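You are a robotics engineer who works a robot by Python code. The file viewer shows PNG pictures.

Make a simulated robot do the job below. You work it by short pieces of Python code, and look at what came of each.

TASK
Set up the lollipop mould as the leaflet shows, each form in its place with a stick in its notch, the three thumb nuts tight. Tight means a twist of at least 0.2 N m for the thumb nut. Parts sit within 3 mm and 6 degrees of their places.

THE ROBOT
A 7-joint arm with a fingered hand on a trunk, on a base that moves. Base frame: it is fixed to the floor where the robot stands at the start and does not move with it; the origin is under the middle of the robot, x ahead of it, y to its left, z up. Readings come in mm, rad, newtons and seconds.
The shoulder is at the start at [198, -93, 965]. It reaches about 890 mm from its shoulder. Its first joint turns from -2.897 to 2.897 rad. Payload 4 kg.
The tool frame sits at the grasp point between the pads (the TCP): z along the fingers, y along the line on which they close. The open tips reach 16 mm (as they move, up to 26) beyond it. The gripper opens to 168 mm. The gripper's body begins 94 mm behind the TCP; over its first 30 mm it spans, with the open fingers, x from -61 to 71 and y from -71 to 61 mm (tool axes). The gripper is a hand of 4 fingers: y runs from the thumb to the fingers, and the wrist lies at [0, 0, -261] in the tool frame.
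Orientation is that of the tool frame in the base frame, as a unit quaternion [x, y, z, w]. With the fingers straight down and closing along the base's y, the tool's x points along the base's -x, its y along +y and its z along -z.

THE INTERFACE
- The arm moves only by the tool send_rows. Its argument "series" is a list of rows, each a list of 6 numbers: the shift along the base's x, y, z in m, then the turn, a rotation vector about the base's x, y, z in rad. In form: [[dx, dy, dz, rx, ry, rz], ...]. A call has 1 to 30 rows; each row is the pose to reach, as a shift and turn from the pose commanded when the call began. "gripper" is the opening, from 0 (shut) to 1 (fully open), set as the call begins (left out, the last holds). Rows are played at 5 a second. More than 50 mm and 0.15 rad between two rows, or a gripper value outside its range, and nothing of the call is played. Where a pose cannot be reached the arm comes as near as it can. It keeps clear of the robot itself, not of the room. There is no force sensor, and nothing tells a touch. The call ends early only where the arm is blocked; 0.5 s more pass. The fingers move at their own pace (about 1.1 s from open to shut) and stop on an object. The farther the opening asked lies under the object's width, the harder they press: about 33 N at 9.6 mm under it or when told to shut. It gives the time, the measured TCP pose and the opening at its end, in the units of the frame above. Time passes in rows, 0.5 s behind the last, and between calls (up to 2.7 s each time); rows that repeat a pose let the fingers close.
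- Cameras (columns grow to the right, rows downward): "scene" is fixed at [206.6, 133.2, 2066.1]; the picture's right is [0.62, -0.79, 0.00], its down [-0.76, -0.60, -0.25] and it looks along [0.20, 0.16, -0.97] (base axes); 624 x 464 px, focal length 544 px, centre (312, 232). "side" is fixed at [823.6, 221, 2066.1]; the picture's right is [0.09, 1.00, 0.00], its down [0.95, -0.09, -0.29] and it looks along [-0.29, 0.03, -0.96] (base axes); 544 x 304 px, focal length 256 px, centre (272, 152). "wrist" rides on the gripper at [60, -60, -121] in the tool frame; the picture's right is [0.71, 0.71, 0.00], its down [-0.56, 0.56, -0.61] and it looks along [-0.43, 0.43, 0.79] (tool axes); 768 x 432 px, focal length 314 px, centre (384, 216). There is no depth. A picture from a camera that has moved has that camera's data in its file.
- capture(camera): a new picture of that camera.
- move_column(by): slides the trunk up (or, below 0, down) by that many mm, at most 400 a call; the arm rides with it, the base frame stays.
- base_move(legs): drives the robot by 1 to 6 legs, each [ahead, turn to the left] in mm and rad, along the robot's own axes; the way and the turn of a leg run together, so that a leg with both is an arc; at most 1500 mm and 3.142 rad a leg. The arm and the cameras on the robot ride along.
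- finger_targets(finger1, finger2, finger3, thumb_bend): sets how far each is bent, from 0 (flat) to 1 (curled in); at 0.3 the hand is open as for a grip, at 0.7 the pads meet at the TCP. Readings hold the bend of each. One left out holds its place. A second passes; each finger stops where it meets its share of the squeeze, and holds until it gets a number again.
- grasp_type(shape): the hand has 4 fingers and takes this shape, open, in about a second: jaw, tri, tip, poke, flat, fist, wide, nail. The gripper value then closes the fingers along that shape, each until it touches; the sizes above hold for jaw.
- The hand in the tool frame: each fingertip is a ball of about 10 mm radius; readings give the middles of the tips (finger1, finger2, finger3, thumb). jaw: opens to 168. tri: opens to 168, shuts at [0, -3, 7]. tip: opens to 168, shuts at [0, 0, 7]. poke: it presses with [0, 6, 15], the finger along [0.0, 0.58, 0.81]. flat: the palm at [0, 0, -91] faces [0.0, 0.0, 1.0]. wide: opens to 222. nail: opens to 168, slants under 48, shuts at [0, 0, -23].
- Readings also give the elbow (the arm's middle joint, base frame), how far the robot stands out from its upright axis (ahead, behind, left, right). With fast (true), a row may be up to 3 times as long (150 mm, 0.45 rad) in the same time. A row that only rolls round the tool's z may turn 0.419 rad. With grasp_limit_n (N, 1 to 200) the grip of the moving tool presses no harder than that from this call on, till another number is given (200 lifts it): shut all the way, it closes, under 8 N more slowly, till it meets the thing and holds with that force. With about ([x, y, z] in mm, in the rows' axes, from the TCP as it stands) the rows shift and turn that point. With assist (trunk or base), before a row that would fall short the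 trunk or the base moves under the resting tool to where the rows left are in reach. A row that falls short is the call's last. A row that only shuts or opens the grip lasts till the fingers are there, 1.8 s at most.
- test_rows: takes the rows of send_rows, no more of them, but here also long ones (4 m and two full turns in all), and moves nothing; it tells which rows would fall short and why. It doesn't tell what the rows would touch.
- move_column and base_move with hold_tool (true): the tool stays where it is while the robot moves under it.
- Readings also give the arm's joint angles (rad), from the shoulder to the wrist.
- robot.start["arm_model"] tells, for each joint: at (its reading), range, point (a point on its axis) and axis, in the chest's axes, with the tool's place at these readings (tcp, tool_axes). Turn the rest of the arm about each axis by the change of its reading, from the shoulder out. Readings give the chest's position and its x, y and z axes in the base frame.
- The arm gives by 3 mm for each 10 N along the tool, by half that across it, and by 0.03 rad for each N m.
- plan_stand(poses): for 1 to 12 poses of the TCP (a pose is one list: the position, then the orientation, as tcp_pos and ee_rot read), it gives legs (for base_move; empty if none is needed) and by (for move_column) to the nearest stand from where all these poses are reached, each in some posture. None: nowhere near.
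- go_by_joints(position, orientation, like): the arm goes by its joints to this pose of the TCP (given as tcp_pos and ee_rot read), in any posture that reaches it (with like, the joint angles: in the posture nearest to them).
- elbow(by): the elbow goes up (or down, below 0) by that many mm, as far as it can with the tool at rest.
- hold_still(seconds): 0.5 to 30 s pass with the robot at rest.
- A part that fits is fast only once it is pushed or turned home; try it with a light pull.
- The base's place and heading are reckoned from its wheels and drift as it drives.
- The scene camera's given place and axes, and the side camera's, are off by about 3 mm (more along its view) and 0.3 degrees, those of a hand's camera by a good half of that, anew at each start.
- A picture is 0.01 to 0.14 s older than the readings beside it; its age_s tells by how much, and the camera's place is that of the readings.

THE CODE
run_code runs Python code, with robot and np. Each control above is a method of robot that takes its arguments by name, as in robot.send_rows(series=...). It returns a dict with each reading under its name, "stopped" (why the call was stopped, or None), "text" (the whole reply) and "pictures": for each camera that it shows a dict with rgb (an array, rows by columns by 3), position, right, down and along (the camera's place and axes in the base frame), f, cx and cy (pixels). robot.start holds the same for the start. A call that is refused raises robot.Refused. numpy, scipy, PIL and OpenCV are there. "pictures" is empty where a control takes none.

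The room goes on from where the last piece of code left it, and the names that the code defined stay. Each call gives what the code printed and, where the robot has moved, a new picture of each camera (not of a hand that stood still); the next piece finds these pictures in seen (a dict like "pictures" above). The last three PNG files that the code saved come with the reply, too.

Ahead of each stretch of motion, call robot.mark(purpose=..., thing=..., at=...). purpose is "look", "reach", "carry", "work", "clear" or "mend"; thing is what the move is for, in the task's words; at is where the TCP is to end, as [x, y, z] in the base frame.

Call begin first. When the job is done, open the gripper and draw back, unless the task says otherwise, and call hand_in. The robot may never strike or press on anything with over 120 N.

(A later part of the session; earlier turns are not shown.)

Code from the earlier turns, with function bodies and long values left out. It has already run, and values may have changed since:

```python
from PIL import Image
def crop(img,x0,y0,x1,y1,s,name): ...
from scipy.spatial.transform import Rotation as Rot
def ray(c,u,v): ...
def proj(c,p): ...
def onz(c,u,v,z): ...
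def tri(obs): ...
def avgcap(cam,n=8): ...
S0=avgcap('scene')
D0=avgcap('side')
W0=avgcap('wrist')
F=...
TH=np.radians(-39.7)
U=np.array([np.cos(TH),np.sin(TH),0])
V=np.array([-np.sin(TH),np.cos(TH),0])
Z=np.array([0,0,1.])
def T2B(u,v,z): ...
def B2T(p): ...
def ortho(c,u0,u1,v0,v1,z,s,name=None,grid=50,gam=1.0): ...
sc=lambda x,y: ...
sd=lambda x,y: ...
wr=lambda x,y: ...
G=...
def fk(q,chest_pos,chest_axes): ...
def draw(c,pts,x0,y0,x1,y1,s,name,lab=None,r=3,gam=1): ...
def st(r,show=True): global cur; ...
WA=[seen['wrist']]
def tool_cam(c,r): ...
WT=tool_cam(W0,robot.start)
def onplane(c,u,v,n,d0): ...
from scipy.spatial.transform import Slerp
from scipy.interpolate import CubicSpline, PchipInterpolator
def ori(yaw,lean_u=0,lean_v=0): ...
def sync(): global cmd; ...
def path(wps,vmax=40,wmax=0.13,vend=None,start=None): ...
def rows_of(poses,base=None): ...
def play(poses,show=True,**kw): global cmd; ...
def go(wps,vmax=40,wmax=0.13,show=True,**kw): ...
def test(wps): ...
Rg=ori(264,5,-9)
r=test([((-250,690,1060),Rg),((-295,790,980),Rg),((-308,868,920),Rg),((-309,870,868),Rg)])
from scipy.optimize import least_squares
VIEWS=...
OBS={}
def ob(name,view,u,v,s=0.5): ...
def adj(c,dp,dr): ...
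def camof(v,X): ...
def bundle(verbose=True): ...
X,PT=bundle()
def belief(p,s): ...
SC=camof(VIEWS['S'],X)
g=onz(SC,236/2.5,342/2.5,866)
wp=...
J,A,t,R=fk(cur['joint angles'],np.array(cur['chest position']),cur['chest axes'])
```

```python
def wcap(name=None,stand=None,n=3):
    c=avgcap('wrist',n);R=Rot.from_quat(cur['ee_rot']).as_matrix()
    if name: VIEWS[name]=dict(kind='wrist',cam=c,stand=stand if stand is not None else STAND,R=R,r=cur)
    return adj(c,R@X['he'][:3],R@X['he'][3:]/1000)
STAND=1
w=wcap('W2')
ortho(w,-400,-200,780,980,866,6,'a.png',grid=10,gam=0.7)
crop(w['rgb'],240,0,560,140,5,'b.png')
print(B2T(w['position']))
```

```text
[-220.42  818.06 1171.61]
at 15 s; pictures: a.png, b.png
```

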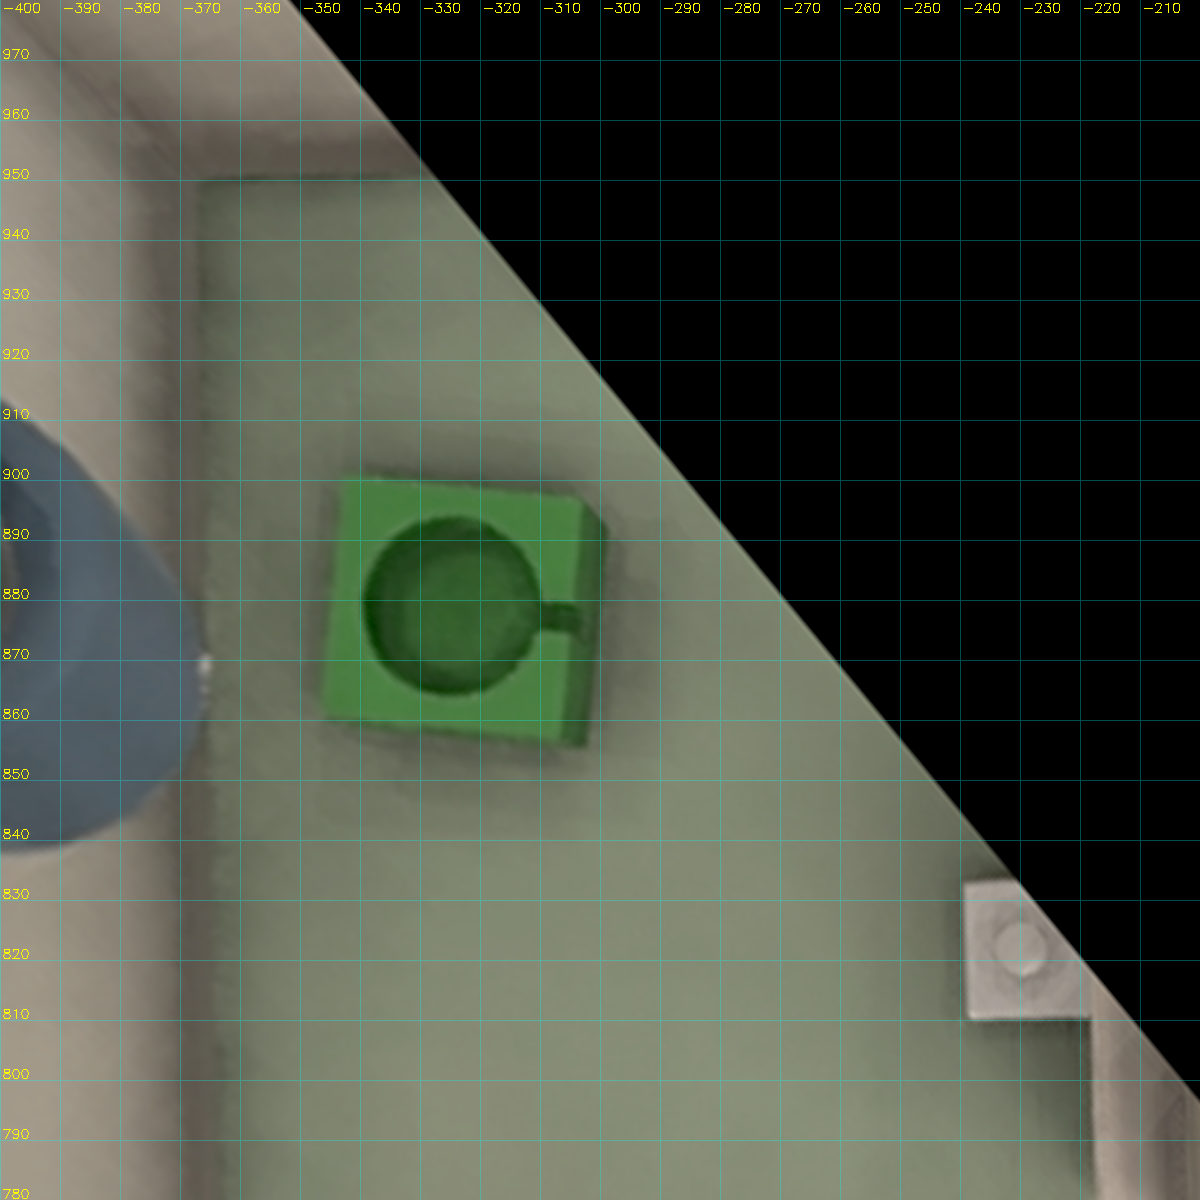

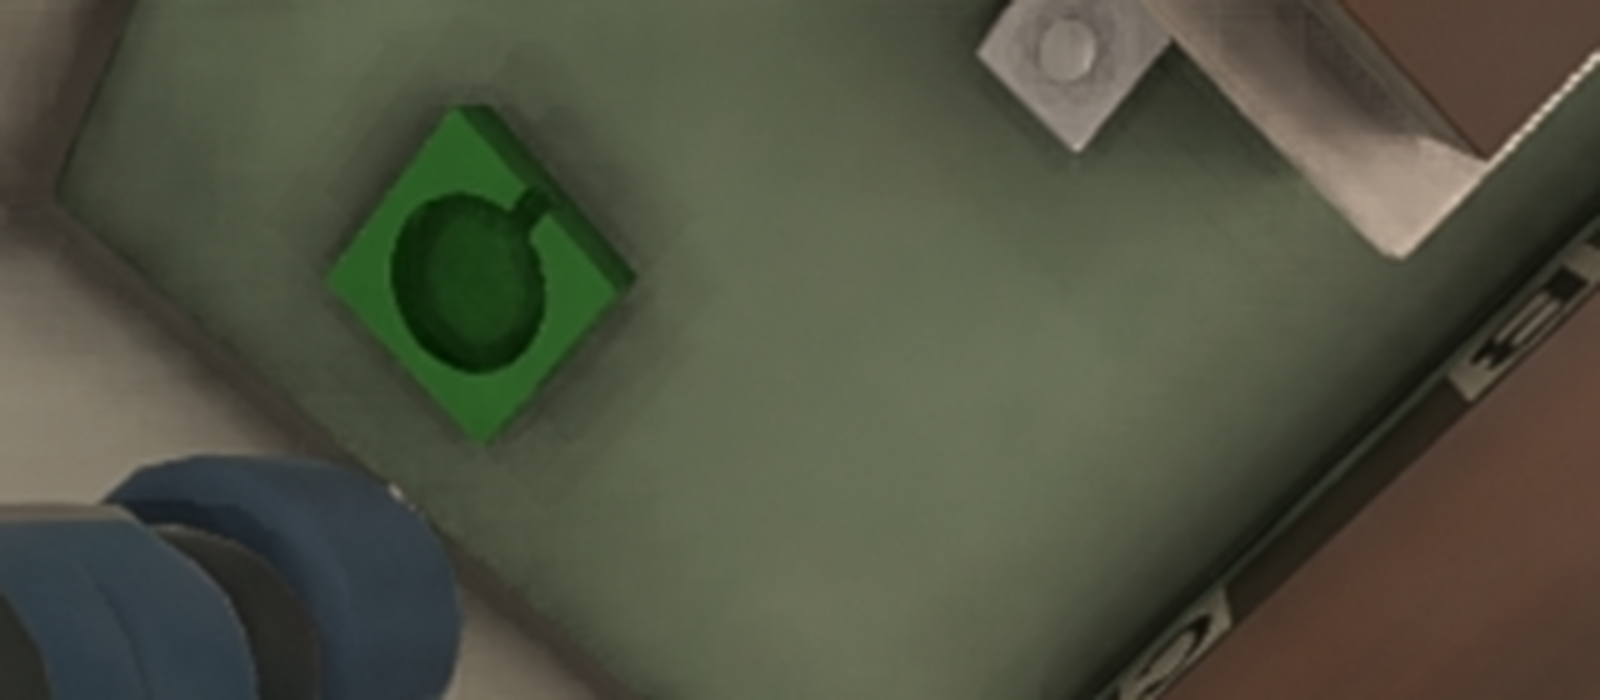

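```python
def tcp_for(pt,R,off): return B2T(T2B(*pt)-R@np.array(off,float))
def tipsT(r=None):
    r=r or cur;R=Rot.from_quat(r['ee_rot']).as_matrix()
    return np.array([B2T(np.array(r['tcp_pos'])+R@np.array(t)) for t in r['fingertips']])
Rg=ori(264.7,5,-5)
pg=tcp_for((-317.8,878.4,863.3),Rg,(0,-9,7));print(pg)
robot.mark(purpose='reach',thing='green form',at=T2B(*pg).round().tolist())
wp=[((-306,852,1022),ori(264.7,5,-10)),(pg+[3,-3,85],ori(264.7,5,-6)),(pg+[0,0,32],Rg)]
test(wp+[(pg,Rg)])
go(wp,vmax=30)
print(tipsT(),B2T(cmd[0]))
w=wcap('W3')
ortho(w,-390,-270,820,940,866,8,'a.png',grid=10,gam=0.7)
```

```text
[-318.05  868.86  869.54]
every row is in reach
fingertips at the last pose, as now bent (base frame): [[306.0, 875.0, 879.0], [289.0, 851.0, 860.0], [328.0, 849.0, 918.0], [344.0, 906.0, 866.0]]
t 16.9 stop None | tcpT [-317.29  868.11  900.9 ] z [-0.09  0.09 -0.99] y [-0.1  -0.99 -0.08] gap 35.6
  q [-0.41  0.11  1.04  0.79 -0.13  1.19 -2.55] bend [0.79, 0.6, 1.0, 0.52] tips [[-7.7, 0.4, -8.7], [0.2, 29.9, 7.1], [22.5, 0.2, -52.1], [0.5, -48.3, 6.7]] trunk [-583.0, 7.0] base [88.8, 121.9, 0.956]
[[-324.19  867.6   910.24]
 [-320.6   839.09  891.36]
 [-290.37  861.16  950.37]
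 [-312.74  916.59  898.21]] [-318.05  868.86  901.54]
at 17 s; pictures: scene, wrist, side, a.png
```

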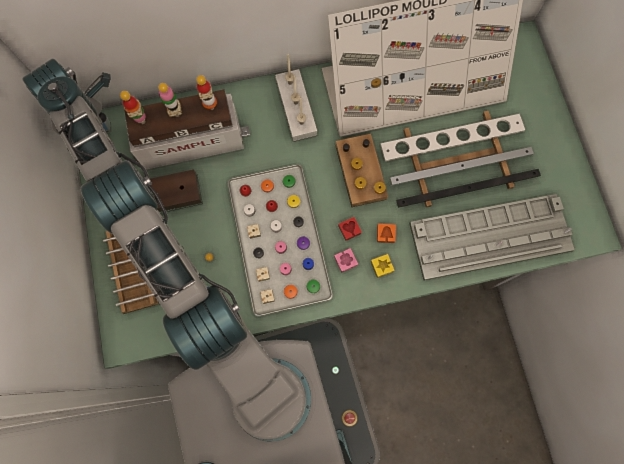

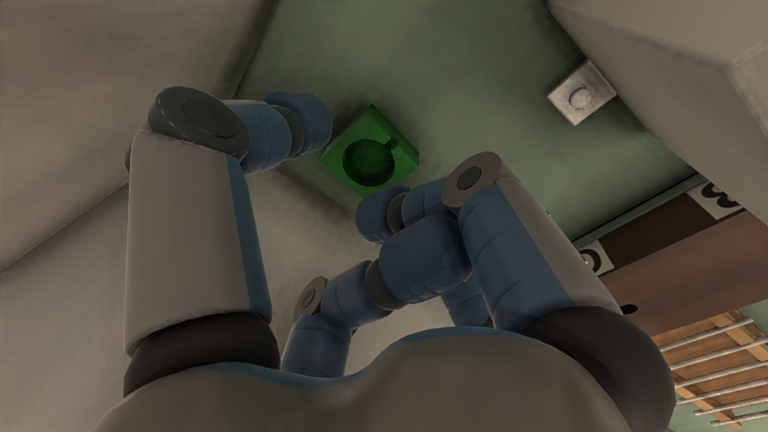

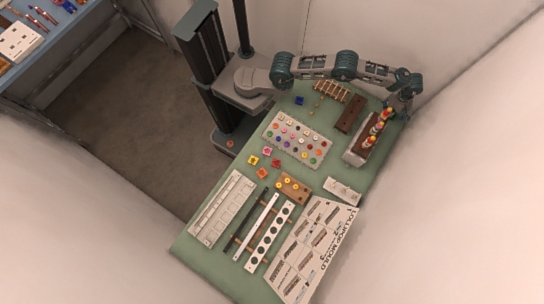

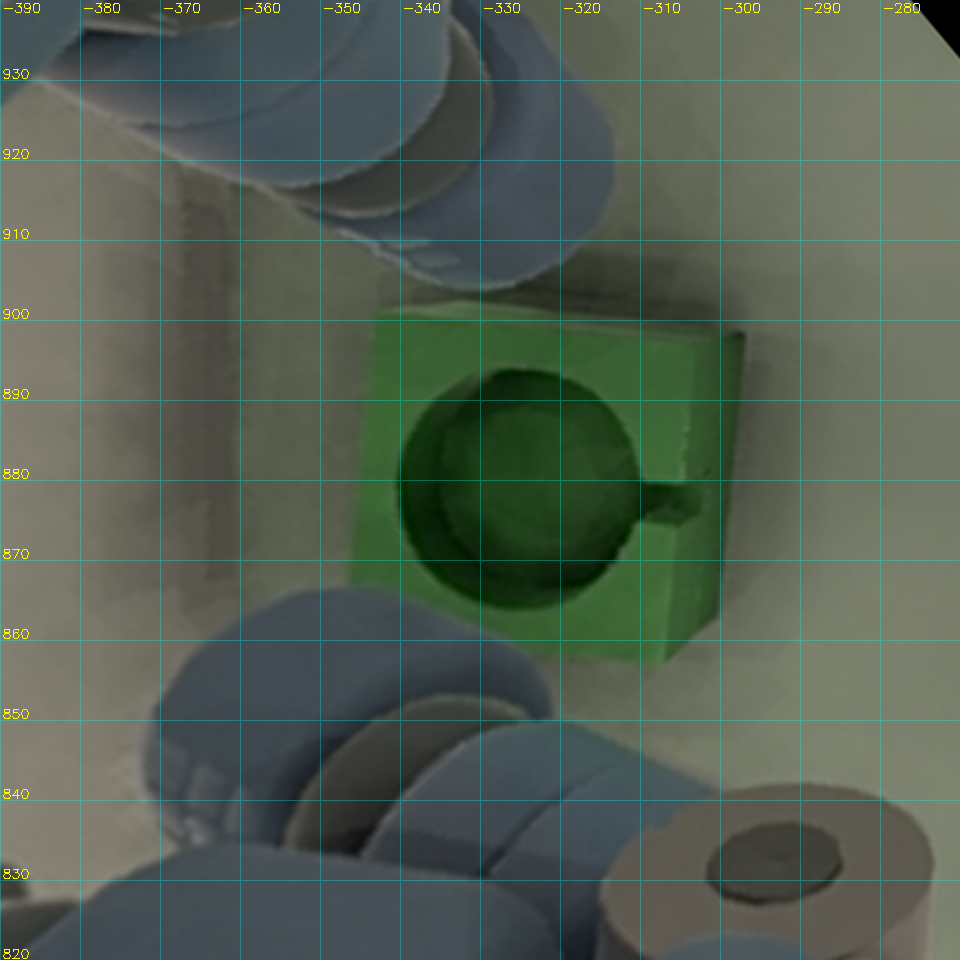

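```python
go([(pg+[-1,0.7,-1],Rg)],vmax=15)
print(tipsT())
st(robot.finger_targets(finger2=0.72,thumb_bend=0.64))
print(tipsT())
```

```text
t 18.2 stop None | tcpT [-318.76  870.66  869.4 ] z [-0.09  0.09 -0.99] y [-0.1  -0.99 -0.08] gap 35.6
  q [-0.4   0.1   1.1   0.79 -0.11  1.13 -2.56] bend [0.79, 0.6, 1.0, 0.52] tips [[-7.7, 0.4, -8.7], [0.6, 30.2, 6.2], [22.5, 0.2, -52.1], [0.5, -48.3, 6.7]] trunk [-583.0, 7.0] base [88.8, 121.9, 0.956]
[[-325.69  870.19  878.72]
 [-321.65  841.2   860.78]
 [-292.    863.83  918.98]
 [-314.11  919.12  866.56]]
t 19.5 stop None | tcpT [-316.97  872.27  875.2 ] z [-0.09  0.09 -0.99] y [-0.1  -0.99 -0.08] gap 7.2
  q [-0.4   0.1   1.1   0.78 -0.12  1.14 -2.56] bend [0.79, 0.56, 1.0, 0.65] tips [[-8.4, 0.3, -9.1], [-0.6, 36.5, 11.1], [22.5, 0.2, -52.1], [0.3, -15.2, 5.0]] trunk [-583.0, 7.0] base [88.8, 122.0, 0.956]
[[-324.5   871.92  885.03]
 [-322.25  837.15  861.26]
 [-289.98  865.24  924.62]
 [-315.6   887.77  871.46]]
at 19 s; pictures: scene, wrist, side
```

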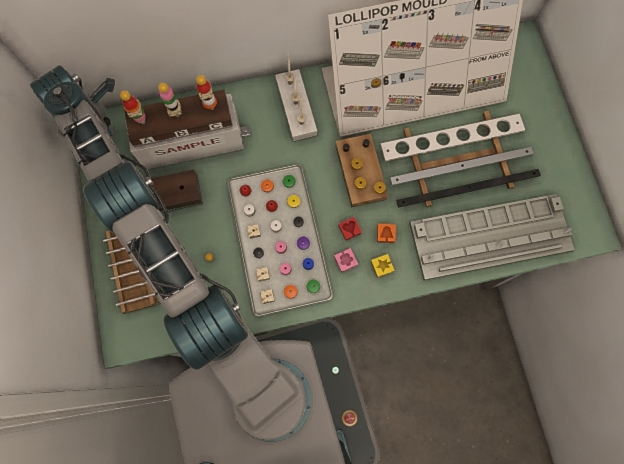

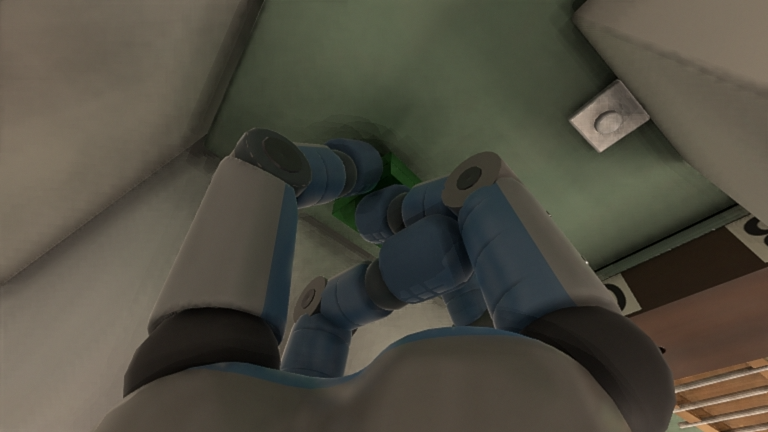

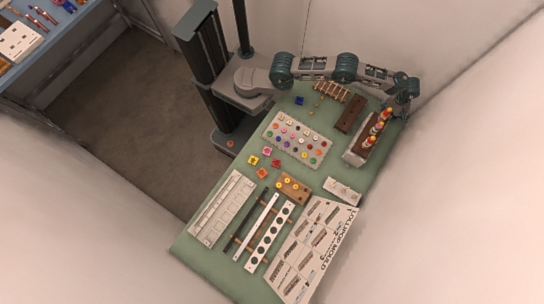

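```python
w=wcap()
crop((255*(w['rgb']/255.)**0.6).astype(np.uint8),280,110,500,270,6,'a.png')
ortho(w,-390,-270,810,930,866,8,'b.png',grid=10,gam=0.6)
s=avgcap('scene',4);crop((255*(s['rgb']/255.)**0.7).astype(np.uint8),60,90,140,180,10,'c.png')
```

```text
at 19 s; pictures: a.png, b.png, c.png
```

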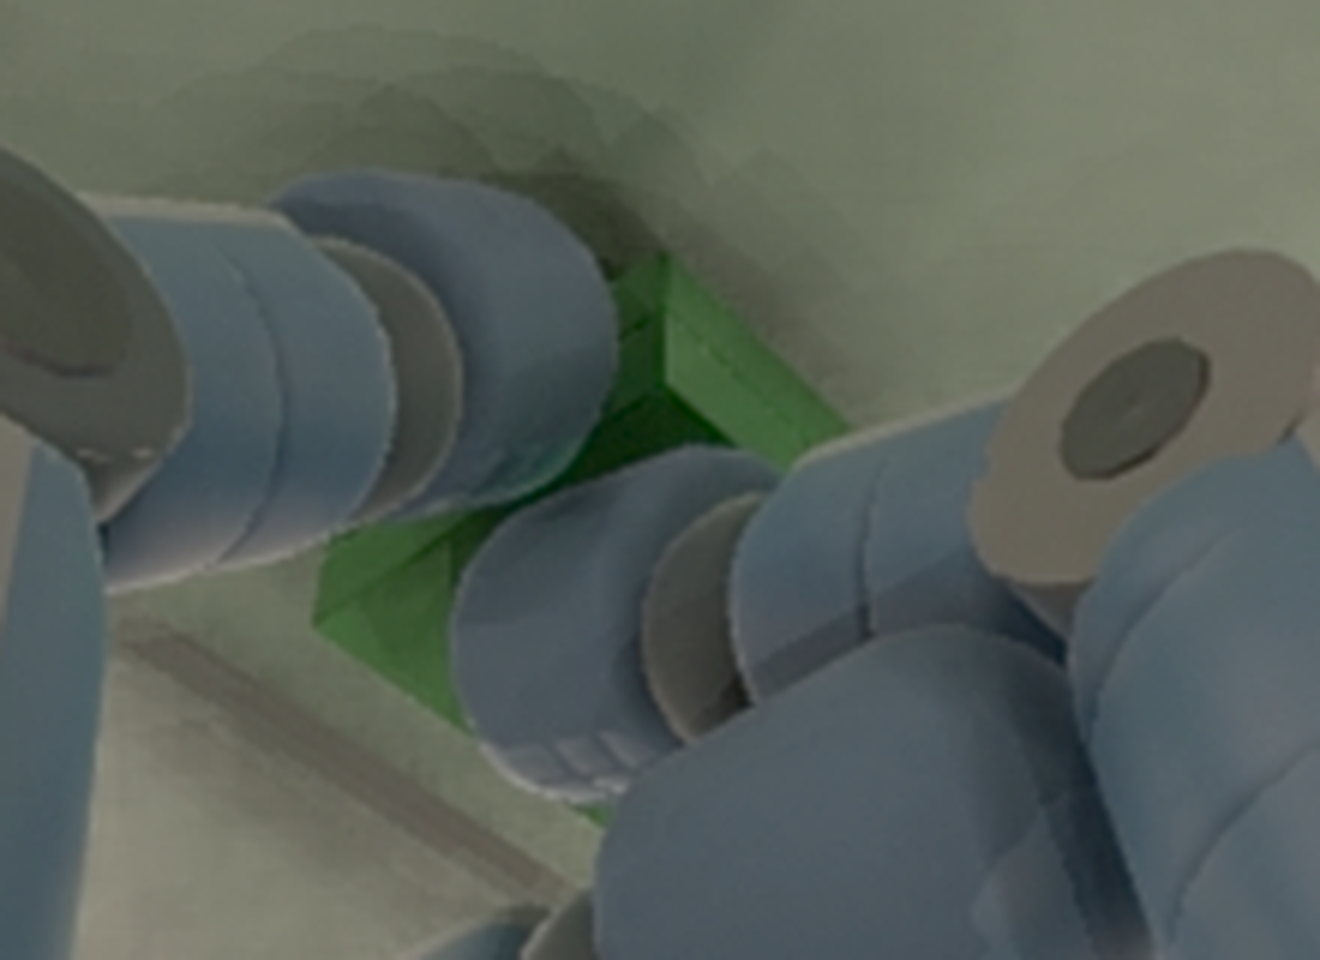

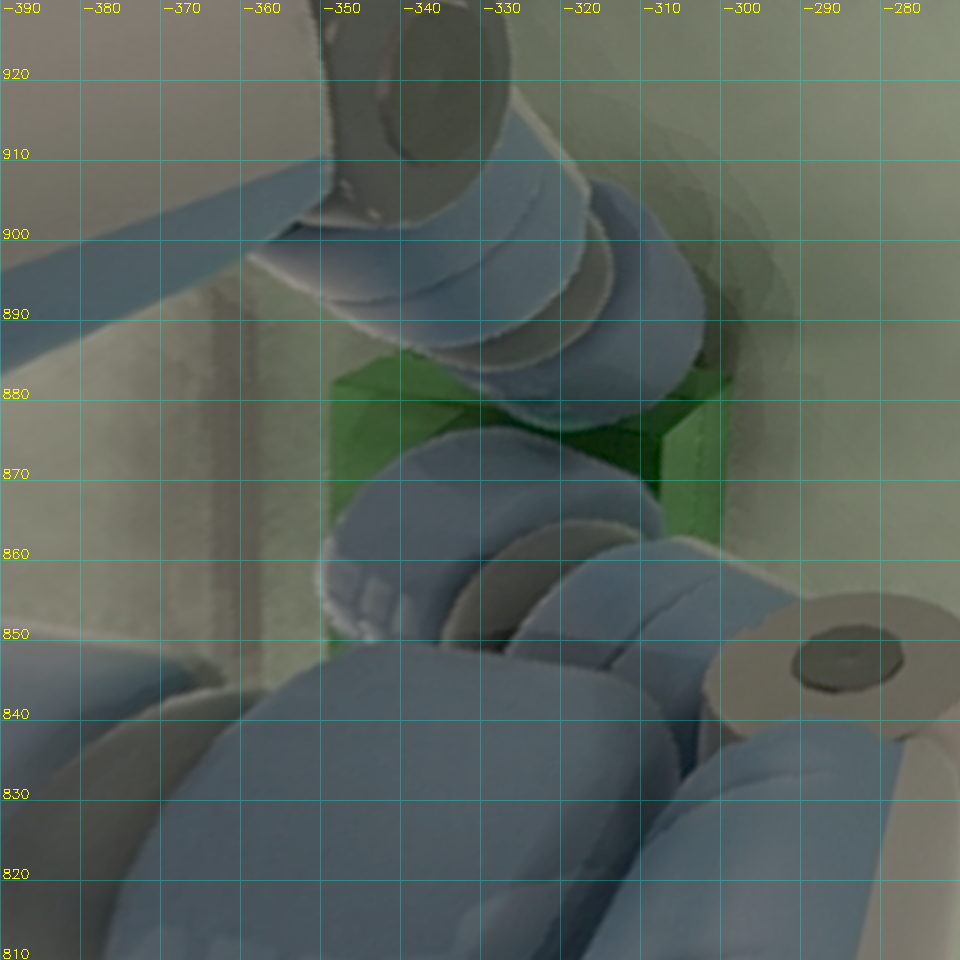

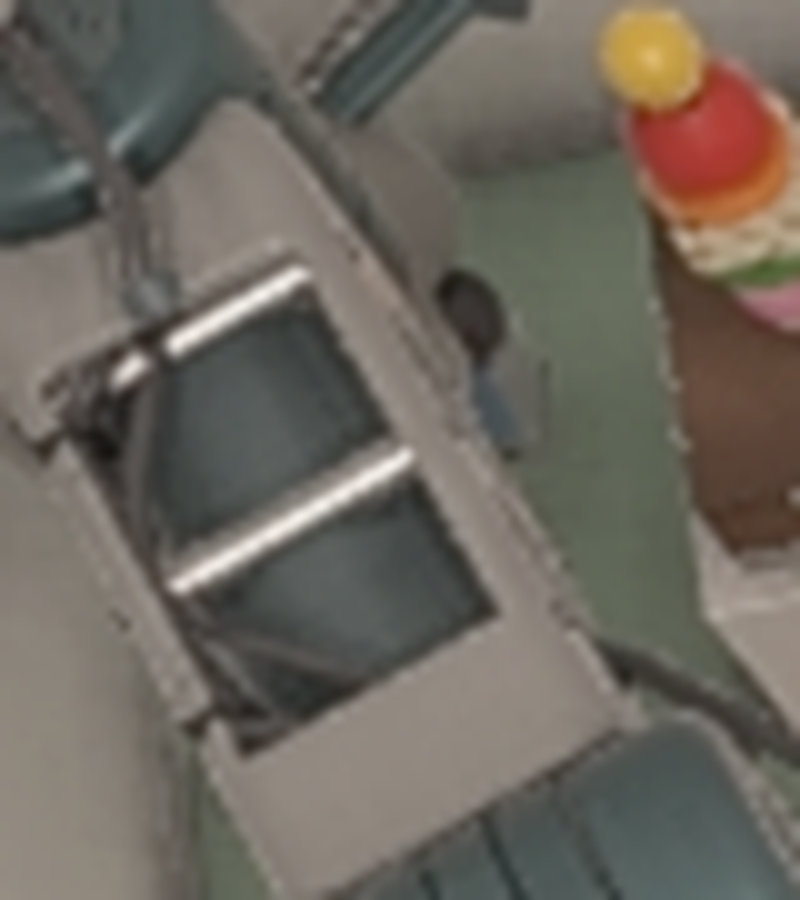

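```python
robot.mark(purpose='carry',thing='green form',at=T2B(*(pg+[3,0,22])).round().tolist())
go([(pg+[3,0,22],Rg)],vmax=10)
print(tipsT())
w=wcap()
crop((255*(w['rgb']/255.)**0.6).astype(np.uint8),280,110,500,270,6,'a.png')
```

```text
t 21.0 stop None | tcpT [-315.53  868.66  890.7 ] z [-0.09  0.09 -0.99] y [-0.1  -0.99 -0.08] gap 10.9
  q [-0.39  0.1   1.06  0.79 -0.14  1.17 -2.55] bend [0.79, 0.58, 1.0, 0.62] tips [[-8.2, -0.2, -8.0], [-0.2, 32.3, 12.4], [22.5, 0.2, -52.1], [-1.0, -21.6, 3.4]] trunk [-583.0, 7.0] base [88.8, 121.9, 0.956]
[[-322.93  868.92  899.45]
 [-320.    837.69  875.94]
 [-288.62  861.99  940.21]
 [-314.72  890.47  889.08]]
at 21 s; pictures: scene, wrist, side, a.png
```

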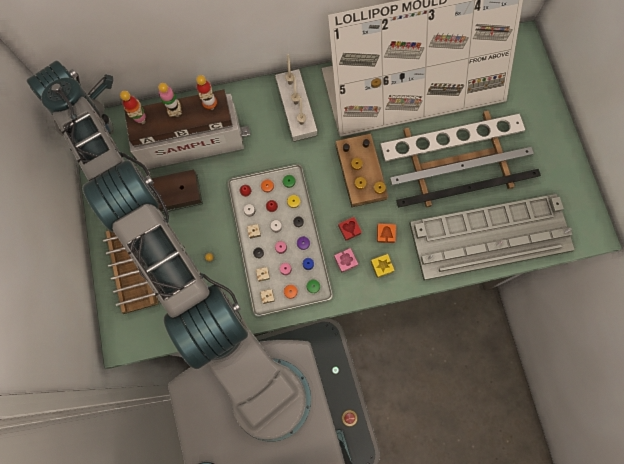

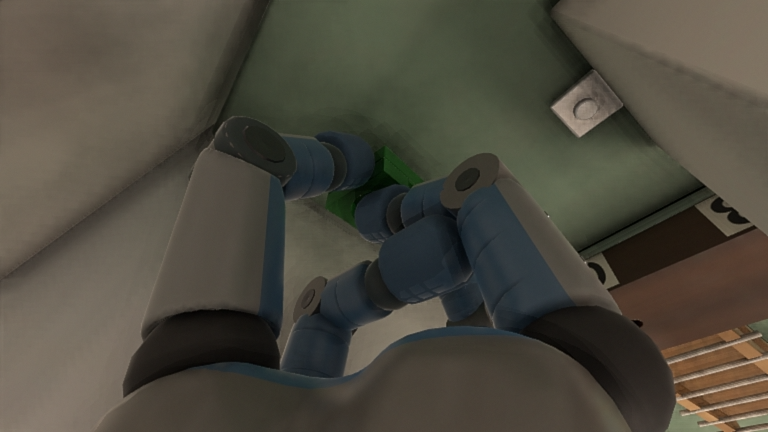

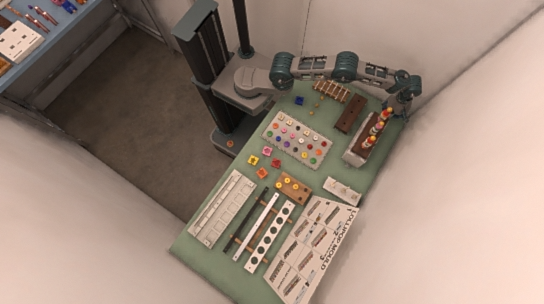

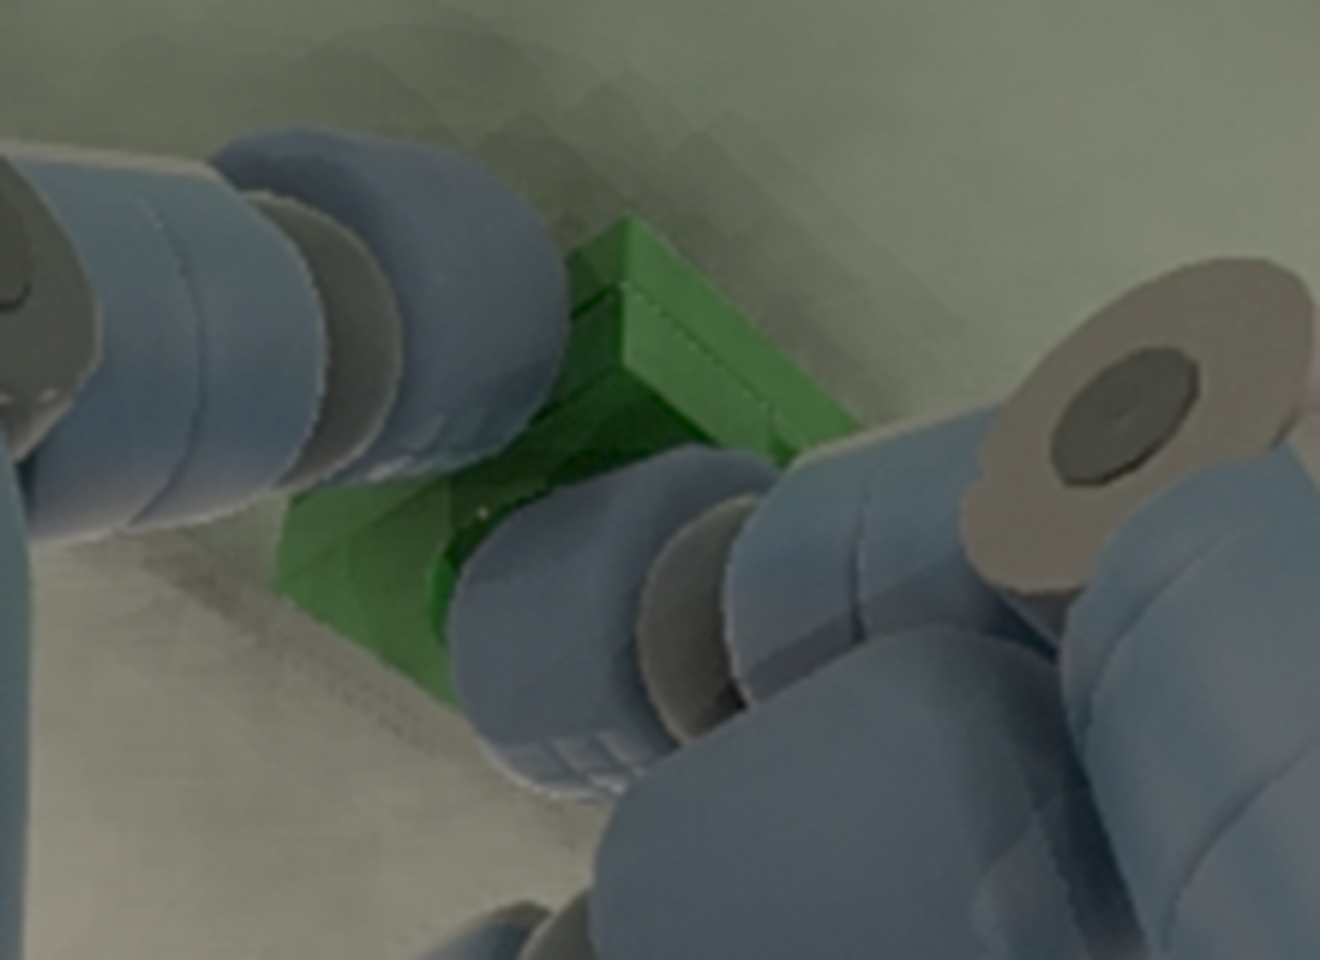

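```python
def basepose():
    x,y,h=cur['robot x, y, heading'];p=B2T([x,y,0]);return np.array([p[0],p[1],h-TH])
def sim(legs,b=None):
    b=basepose() if b is None else b.copy();out=[]
    for a,t in legs:
        for i in range(50):
            b=b+[a/50*np.cos(b[2]+t/100),a/50*np.sin(b[2]+t/100),t/50];out.append(b.copy())
    return np.array(out)
plat=np.array([[140,192],[158,110],[172,0],[158,-110],[140,-192],[-100,200],[-100,-200]]);basec=np.array([[255,240],[230,267],[255,-240],[230,-267],[-255,240],[-230,267],[-255,-240],[-230,-267]])
def ext(tr,pts):
    c,s=np.cos(tr[:,2])[:,None],np.sin(tr[:,2])[:,None]
    return tr[:,:1]+c*pts[:,0]-s*pts[:,1],tr[:,1:2]+s*pts[:,0]+c*pts[:,1]
print(basepose())
for legs in ([[-150,0],[0,-1.52],[215,1.08]],[[-150,0],[0,-1.55],[210,1.05]],[[-160,0],[0,-1.55],[225,1.15]]):
    tr=sim(legs);e=tr[-1];print(legs,e[:2],np.degrees(e[2]),'J1',e[:2]+60*np.array([np.cos(e[2]),np.sin(e[2])]),'plat v max',ext(tr[50:],plat)[1].max(),'base u min',ext(tr,basec)[0].min())
```

```text
[ -9.54 150.51   1.65]
[[-150, 0], [0, -1.52], [215, 1.08]] [162.75 127.91] 69.2646222287505 J1 [184.   184.03] plat v max 326.82172119022346 base u min -350.24445227219337
[[-150, 0], [0, -1.55], [210, 1.05]] [164.88 118.1 ] 65.82687545796558 J1 [189.45 172.83] plat v max 324.442292222465 base u min -350.209242565477
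[[-160, 0], [0, -1.55], [225, 1.15]] [169.23 123.8 ] 71.5564534092738 J1 [188.21 180.72] plat v max 317.35278526365965 base u min -349.4290424080925
at 21 s; pictures: none, as the robot has not moved
```

```python
wp=[((-311,866,950),ori(264.7,5,-6)),((-304,850,1022),ori(264,5,-10)),((-275,740,1055),ori(258,4,-9)),((-80,660,1050),ori(235,0,-3)),((175,600,1030),ori(204,3,1))]
test(wp)
robot.mark(purpose='carry',thing='green form',at=T2B(515,487,1030).round().tolist())
go(wp,vmax=42)
```

```text
every row is in reach
fingertips at the last pose, as now bent (base frame): [[521.0, 357.0, 1038.0], [487.0, 359.0, 1019.0], [515.0, 327.0, 1081.0], [539.0, 344.0, 1024.0]]
t 25.5 stop None | tcpT [ 177.63  599.64 1031.  ] z [-0.05 -0.02 -1.  ] y [-0.91 -0.41  0.06] gap 9.2
  q [ 0.06  0.78 -0.01  1.95 -0.08  1.25 -2.67] bend [0.79, 0.57, 1.0, 0.65] tips [[-8.2, -0.2, -8.0], [-0.7, 35.4, 13.1], [22.5, 0.2, -52.1], [0.3, -18.1, 5.0]] trunk [-583.0, 7.0] base [88.8, 121.9, 0.956]
at 25 s; pictures: scene, wrist, side
```

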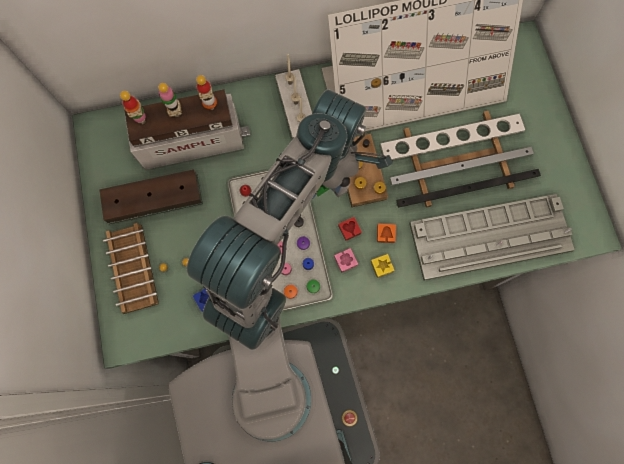

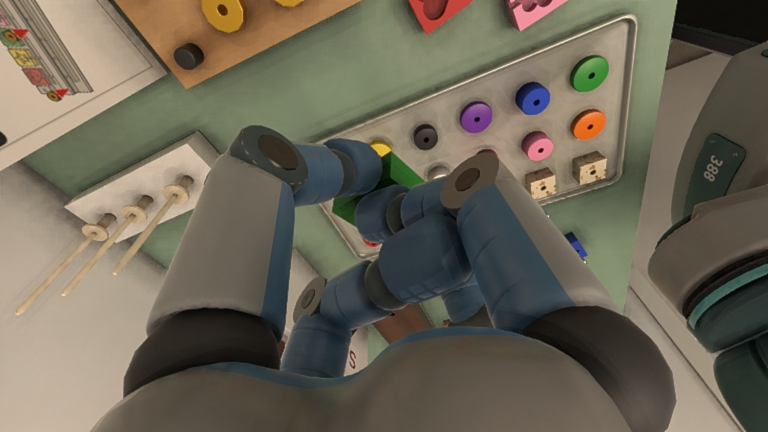

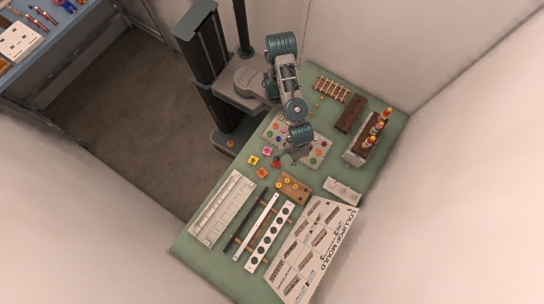

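```python
wcap('W4')
st(robot.base_move(legs=[[-155,0],[0,-1.54],[222,1.12]]));sync();STAND=2
print(basepose(),np.degrees(basepose()[2]))
w=wcap('W5')
crop(w['rgb'],0,0,768,432,2,'a.png')
ortho(w,250,750,330,900,875,2.5,'b.png',grid=50)
```

```text
t 33.5 stop None | tcpT [ 536.51  441.65 1030.5 ] z [-0.06  0.01 -1.  ] y [-1.    0.02  0.06] gap 8.6
  q [ 0.06  0.78 -0.01  1.96 -0.08  1.25 -2.67] bend [0.79, 0.57, 1.0, 0.65] tips [[-8.2, -0.2, -8.0], [-0.7, 35.4, 13.1], [22.5, 0.2, -52.1], [0.3, -18.1, 5.0]] trunk [-583.0, 7.0] base [204.5, -23.0, 0.513]
[172.03 112.93   1.21] 69.09273489021123
at 34 s; pictures: scene, wrist, side, a.png, b.png
```

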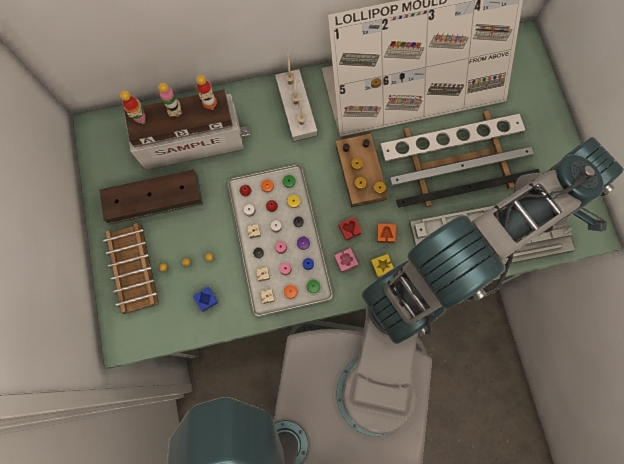

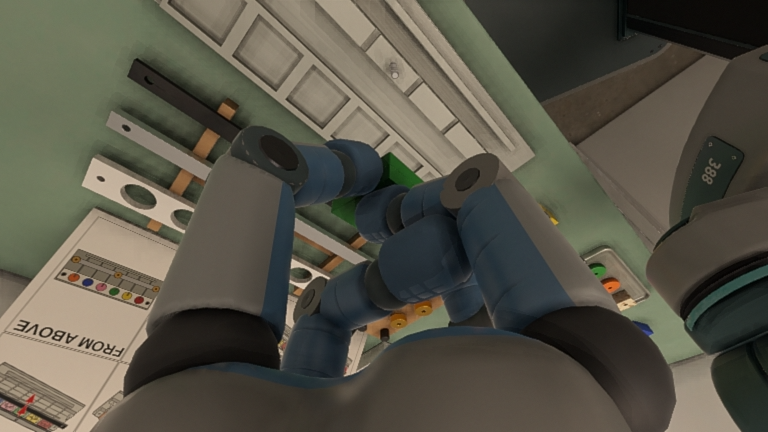

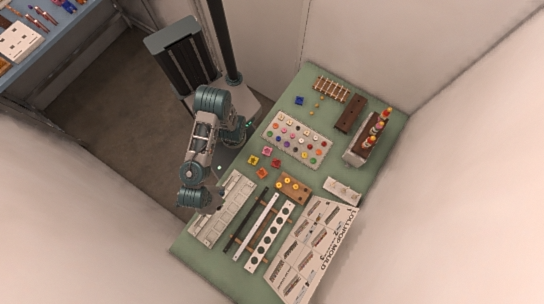

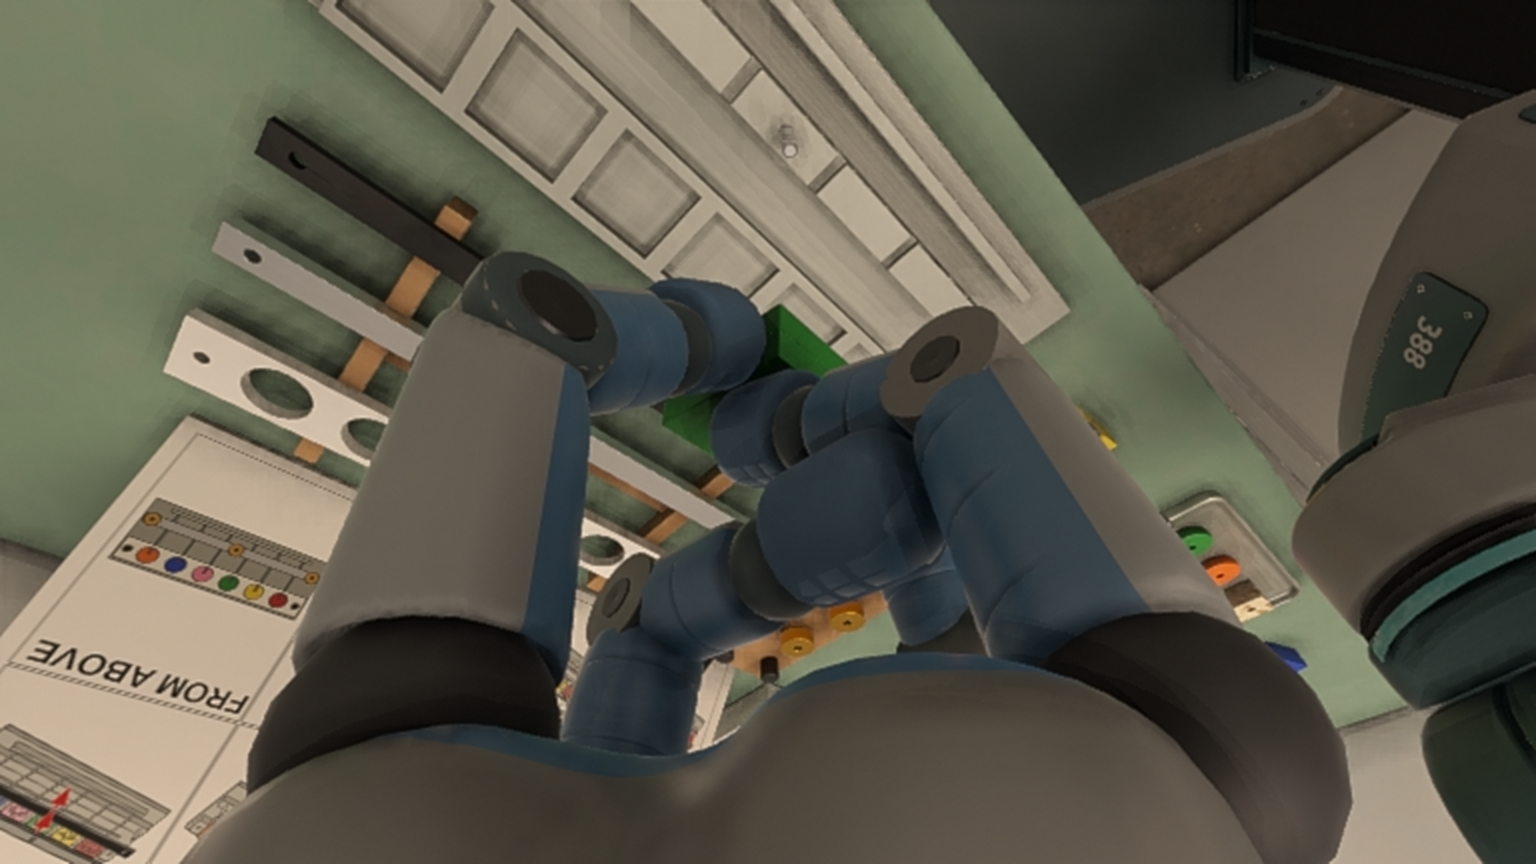

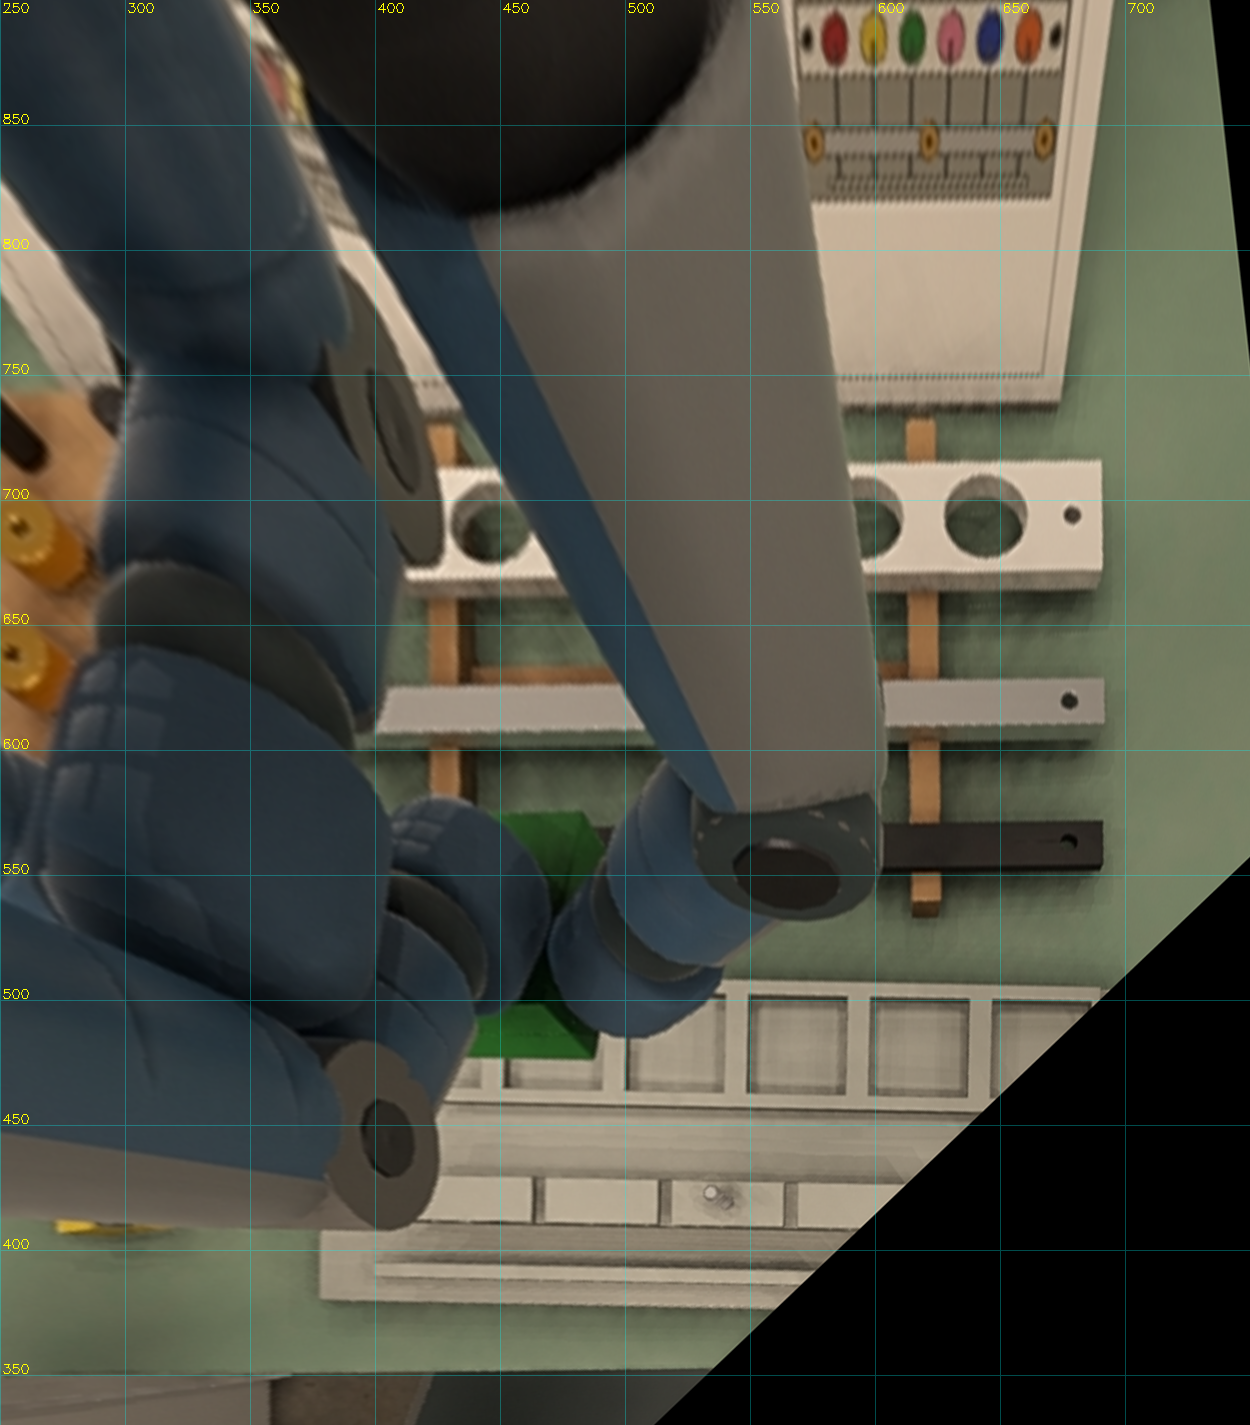

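```python
im=w['rgb'][200:432,0:200][::-1,::-1]
Image.fromarray(im).resize((1200,1392),Image.LANCZOS).save('a.png')
crop(w['rgb'],140,0,360,160,7,'b.png')
crop(w['rgb'],340,0,560,200,7,'c.png')
```

```text
at 34 s; pictures: a.png, b.png, c.png
```

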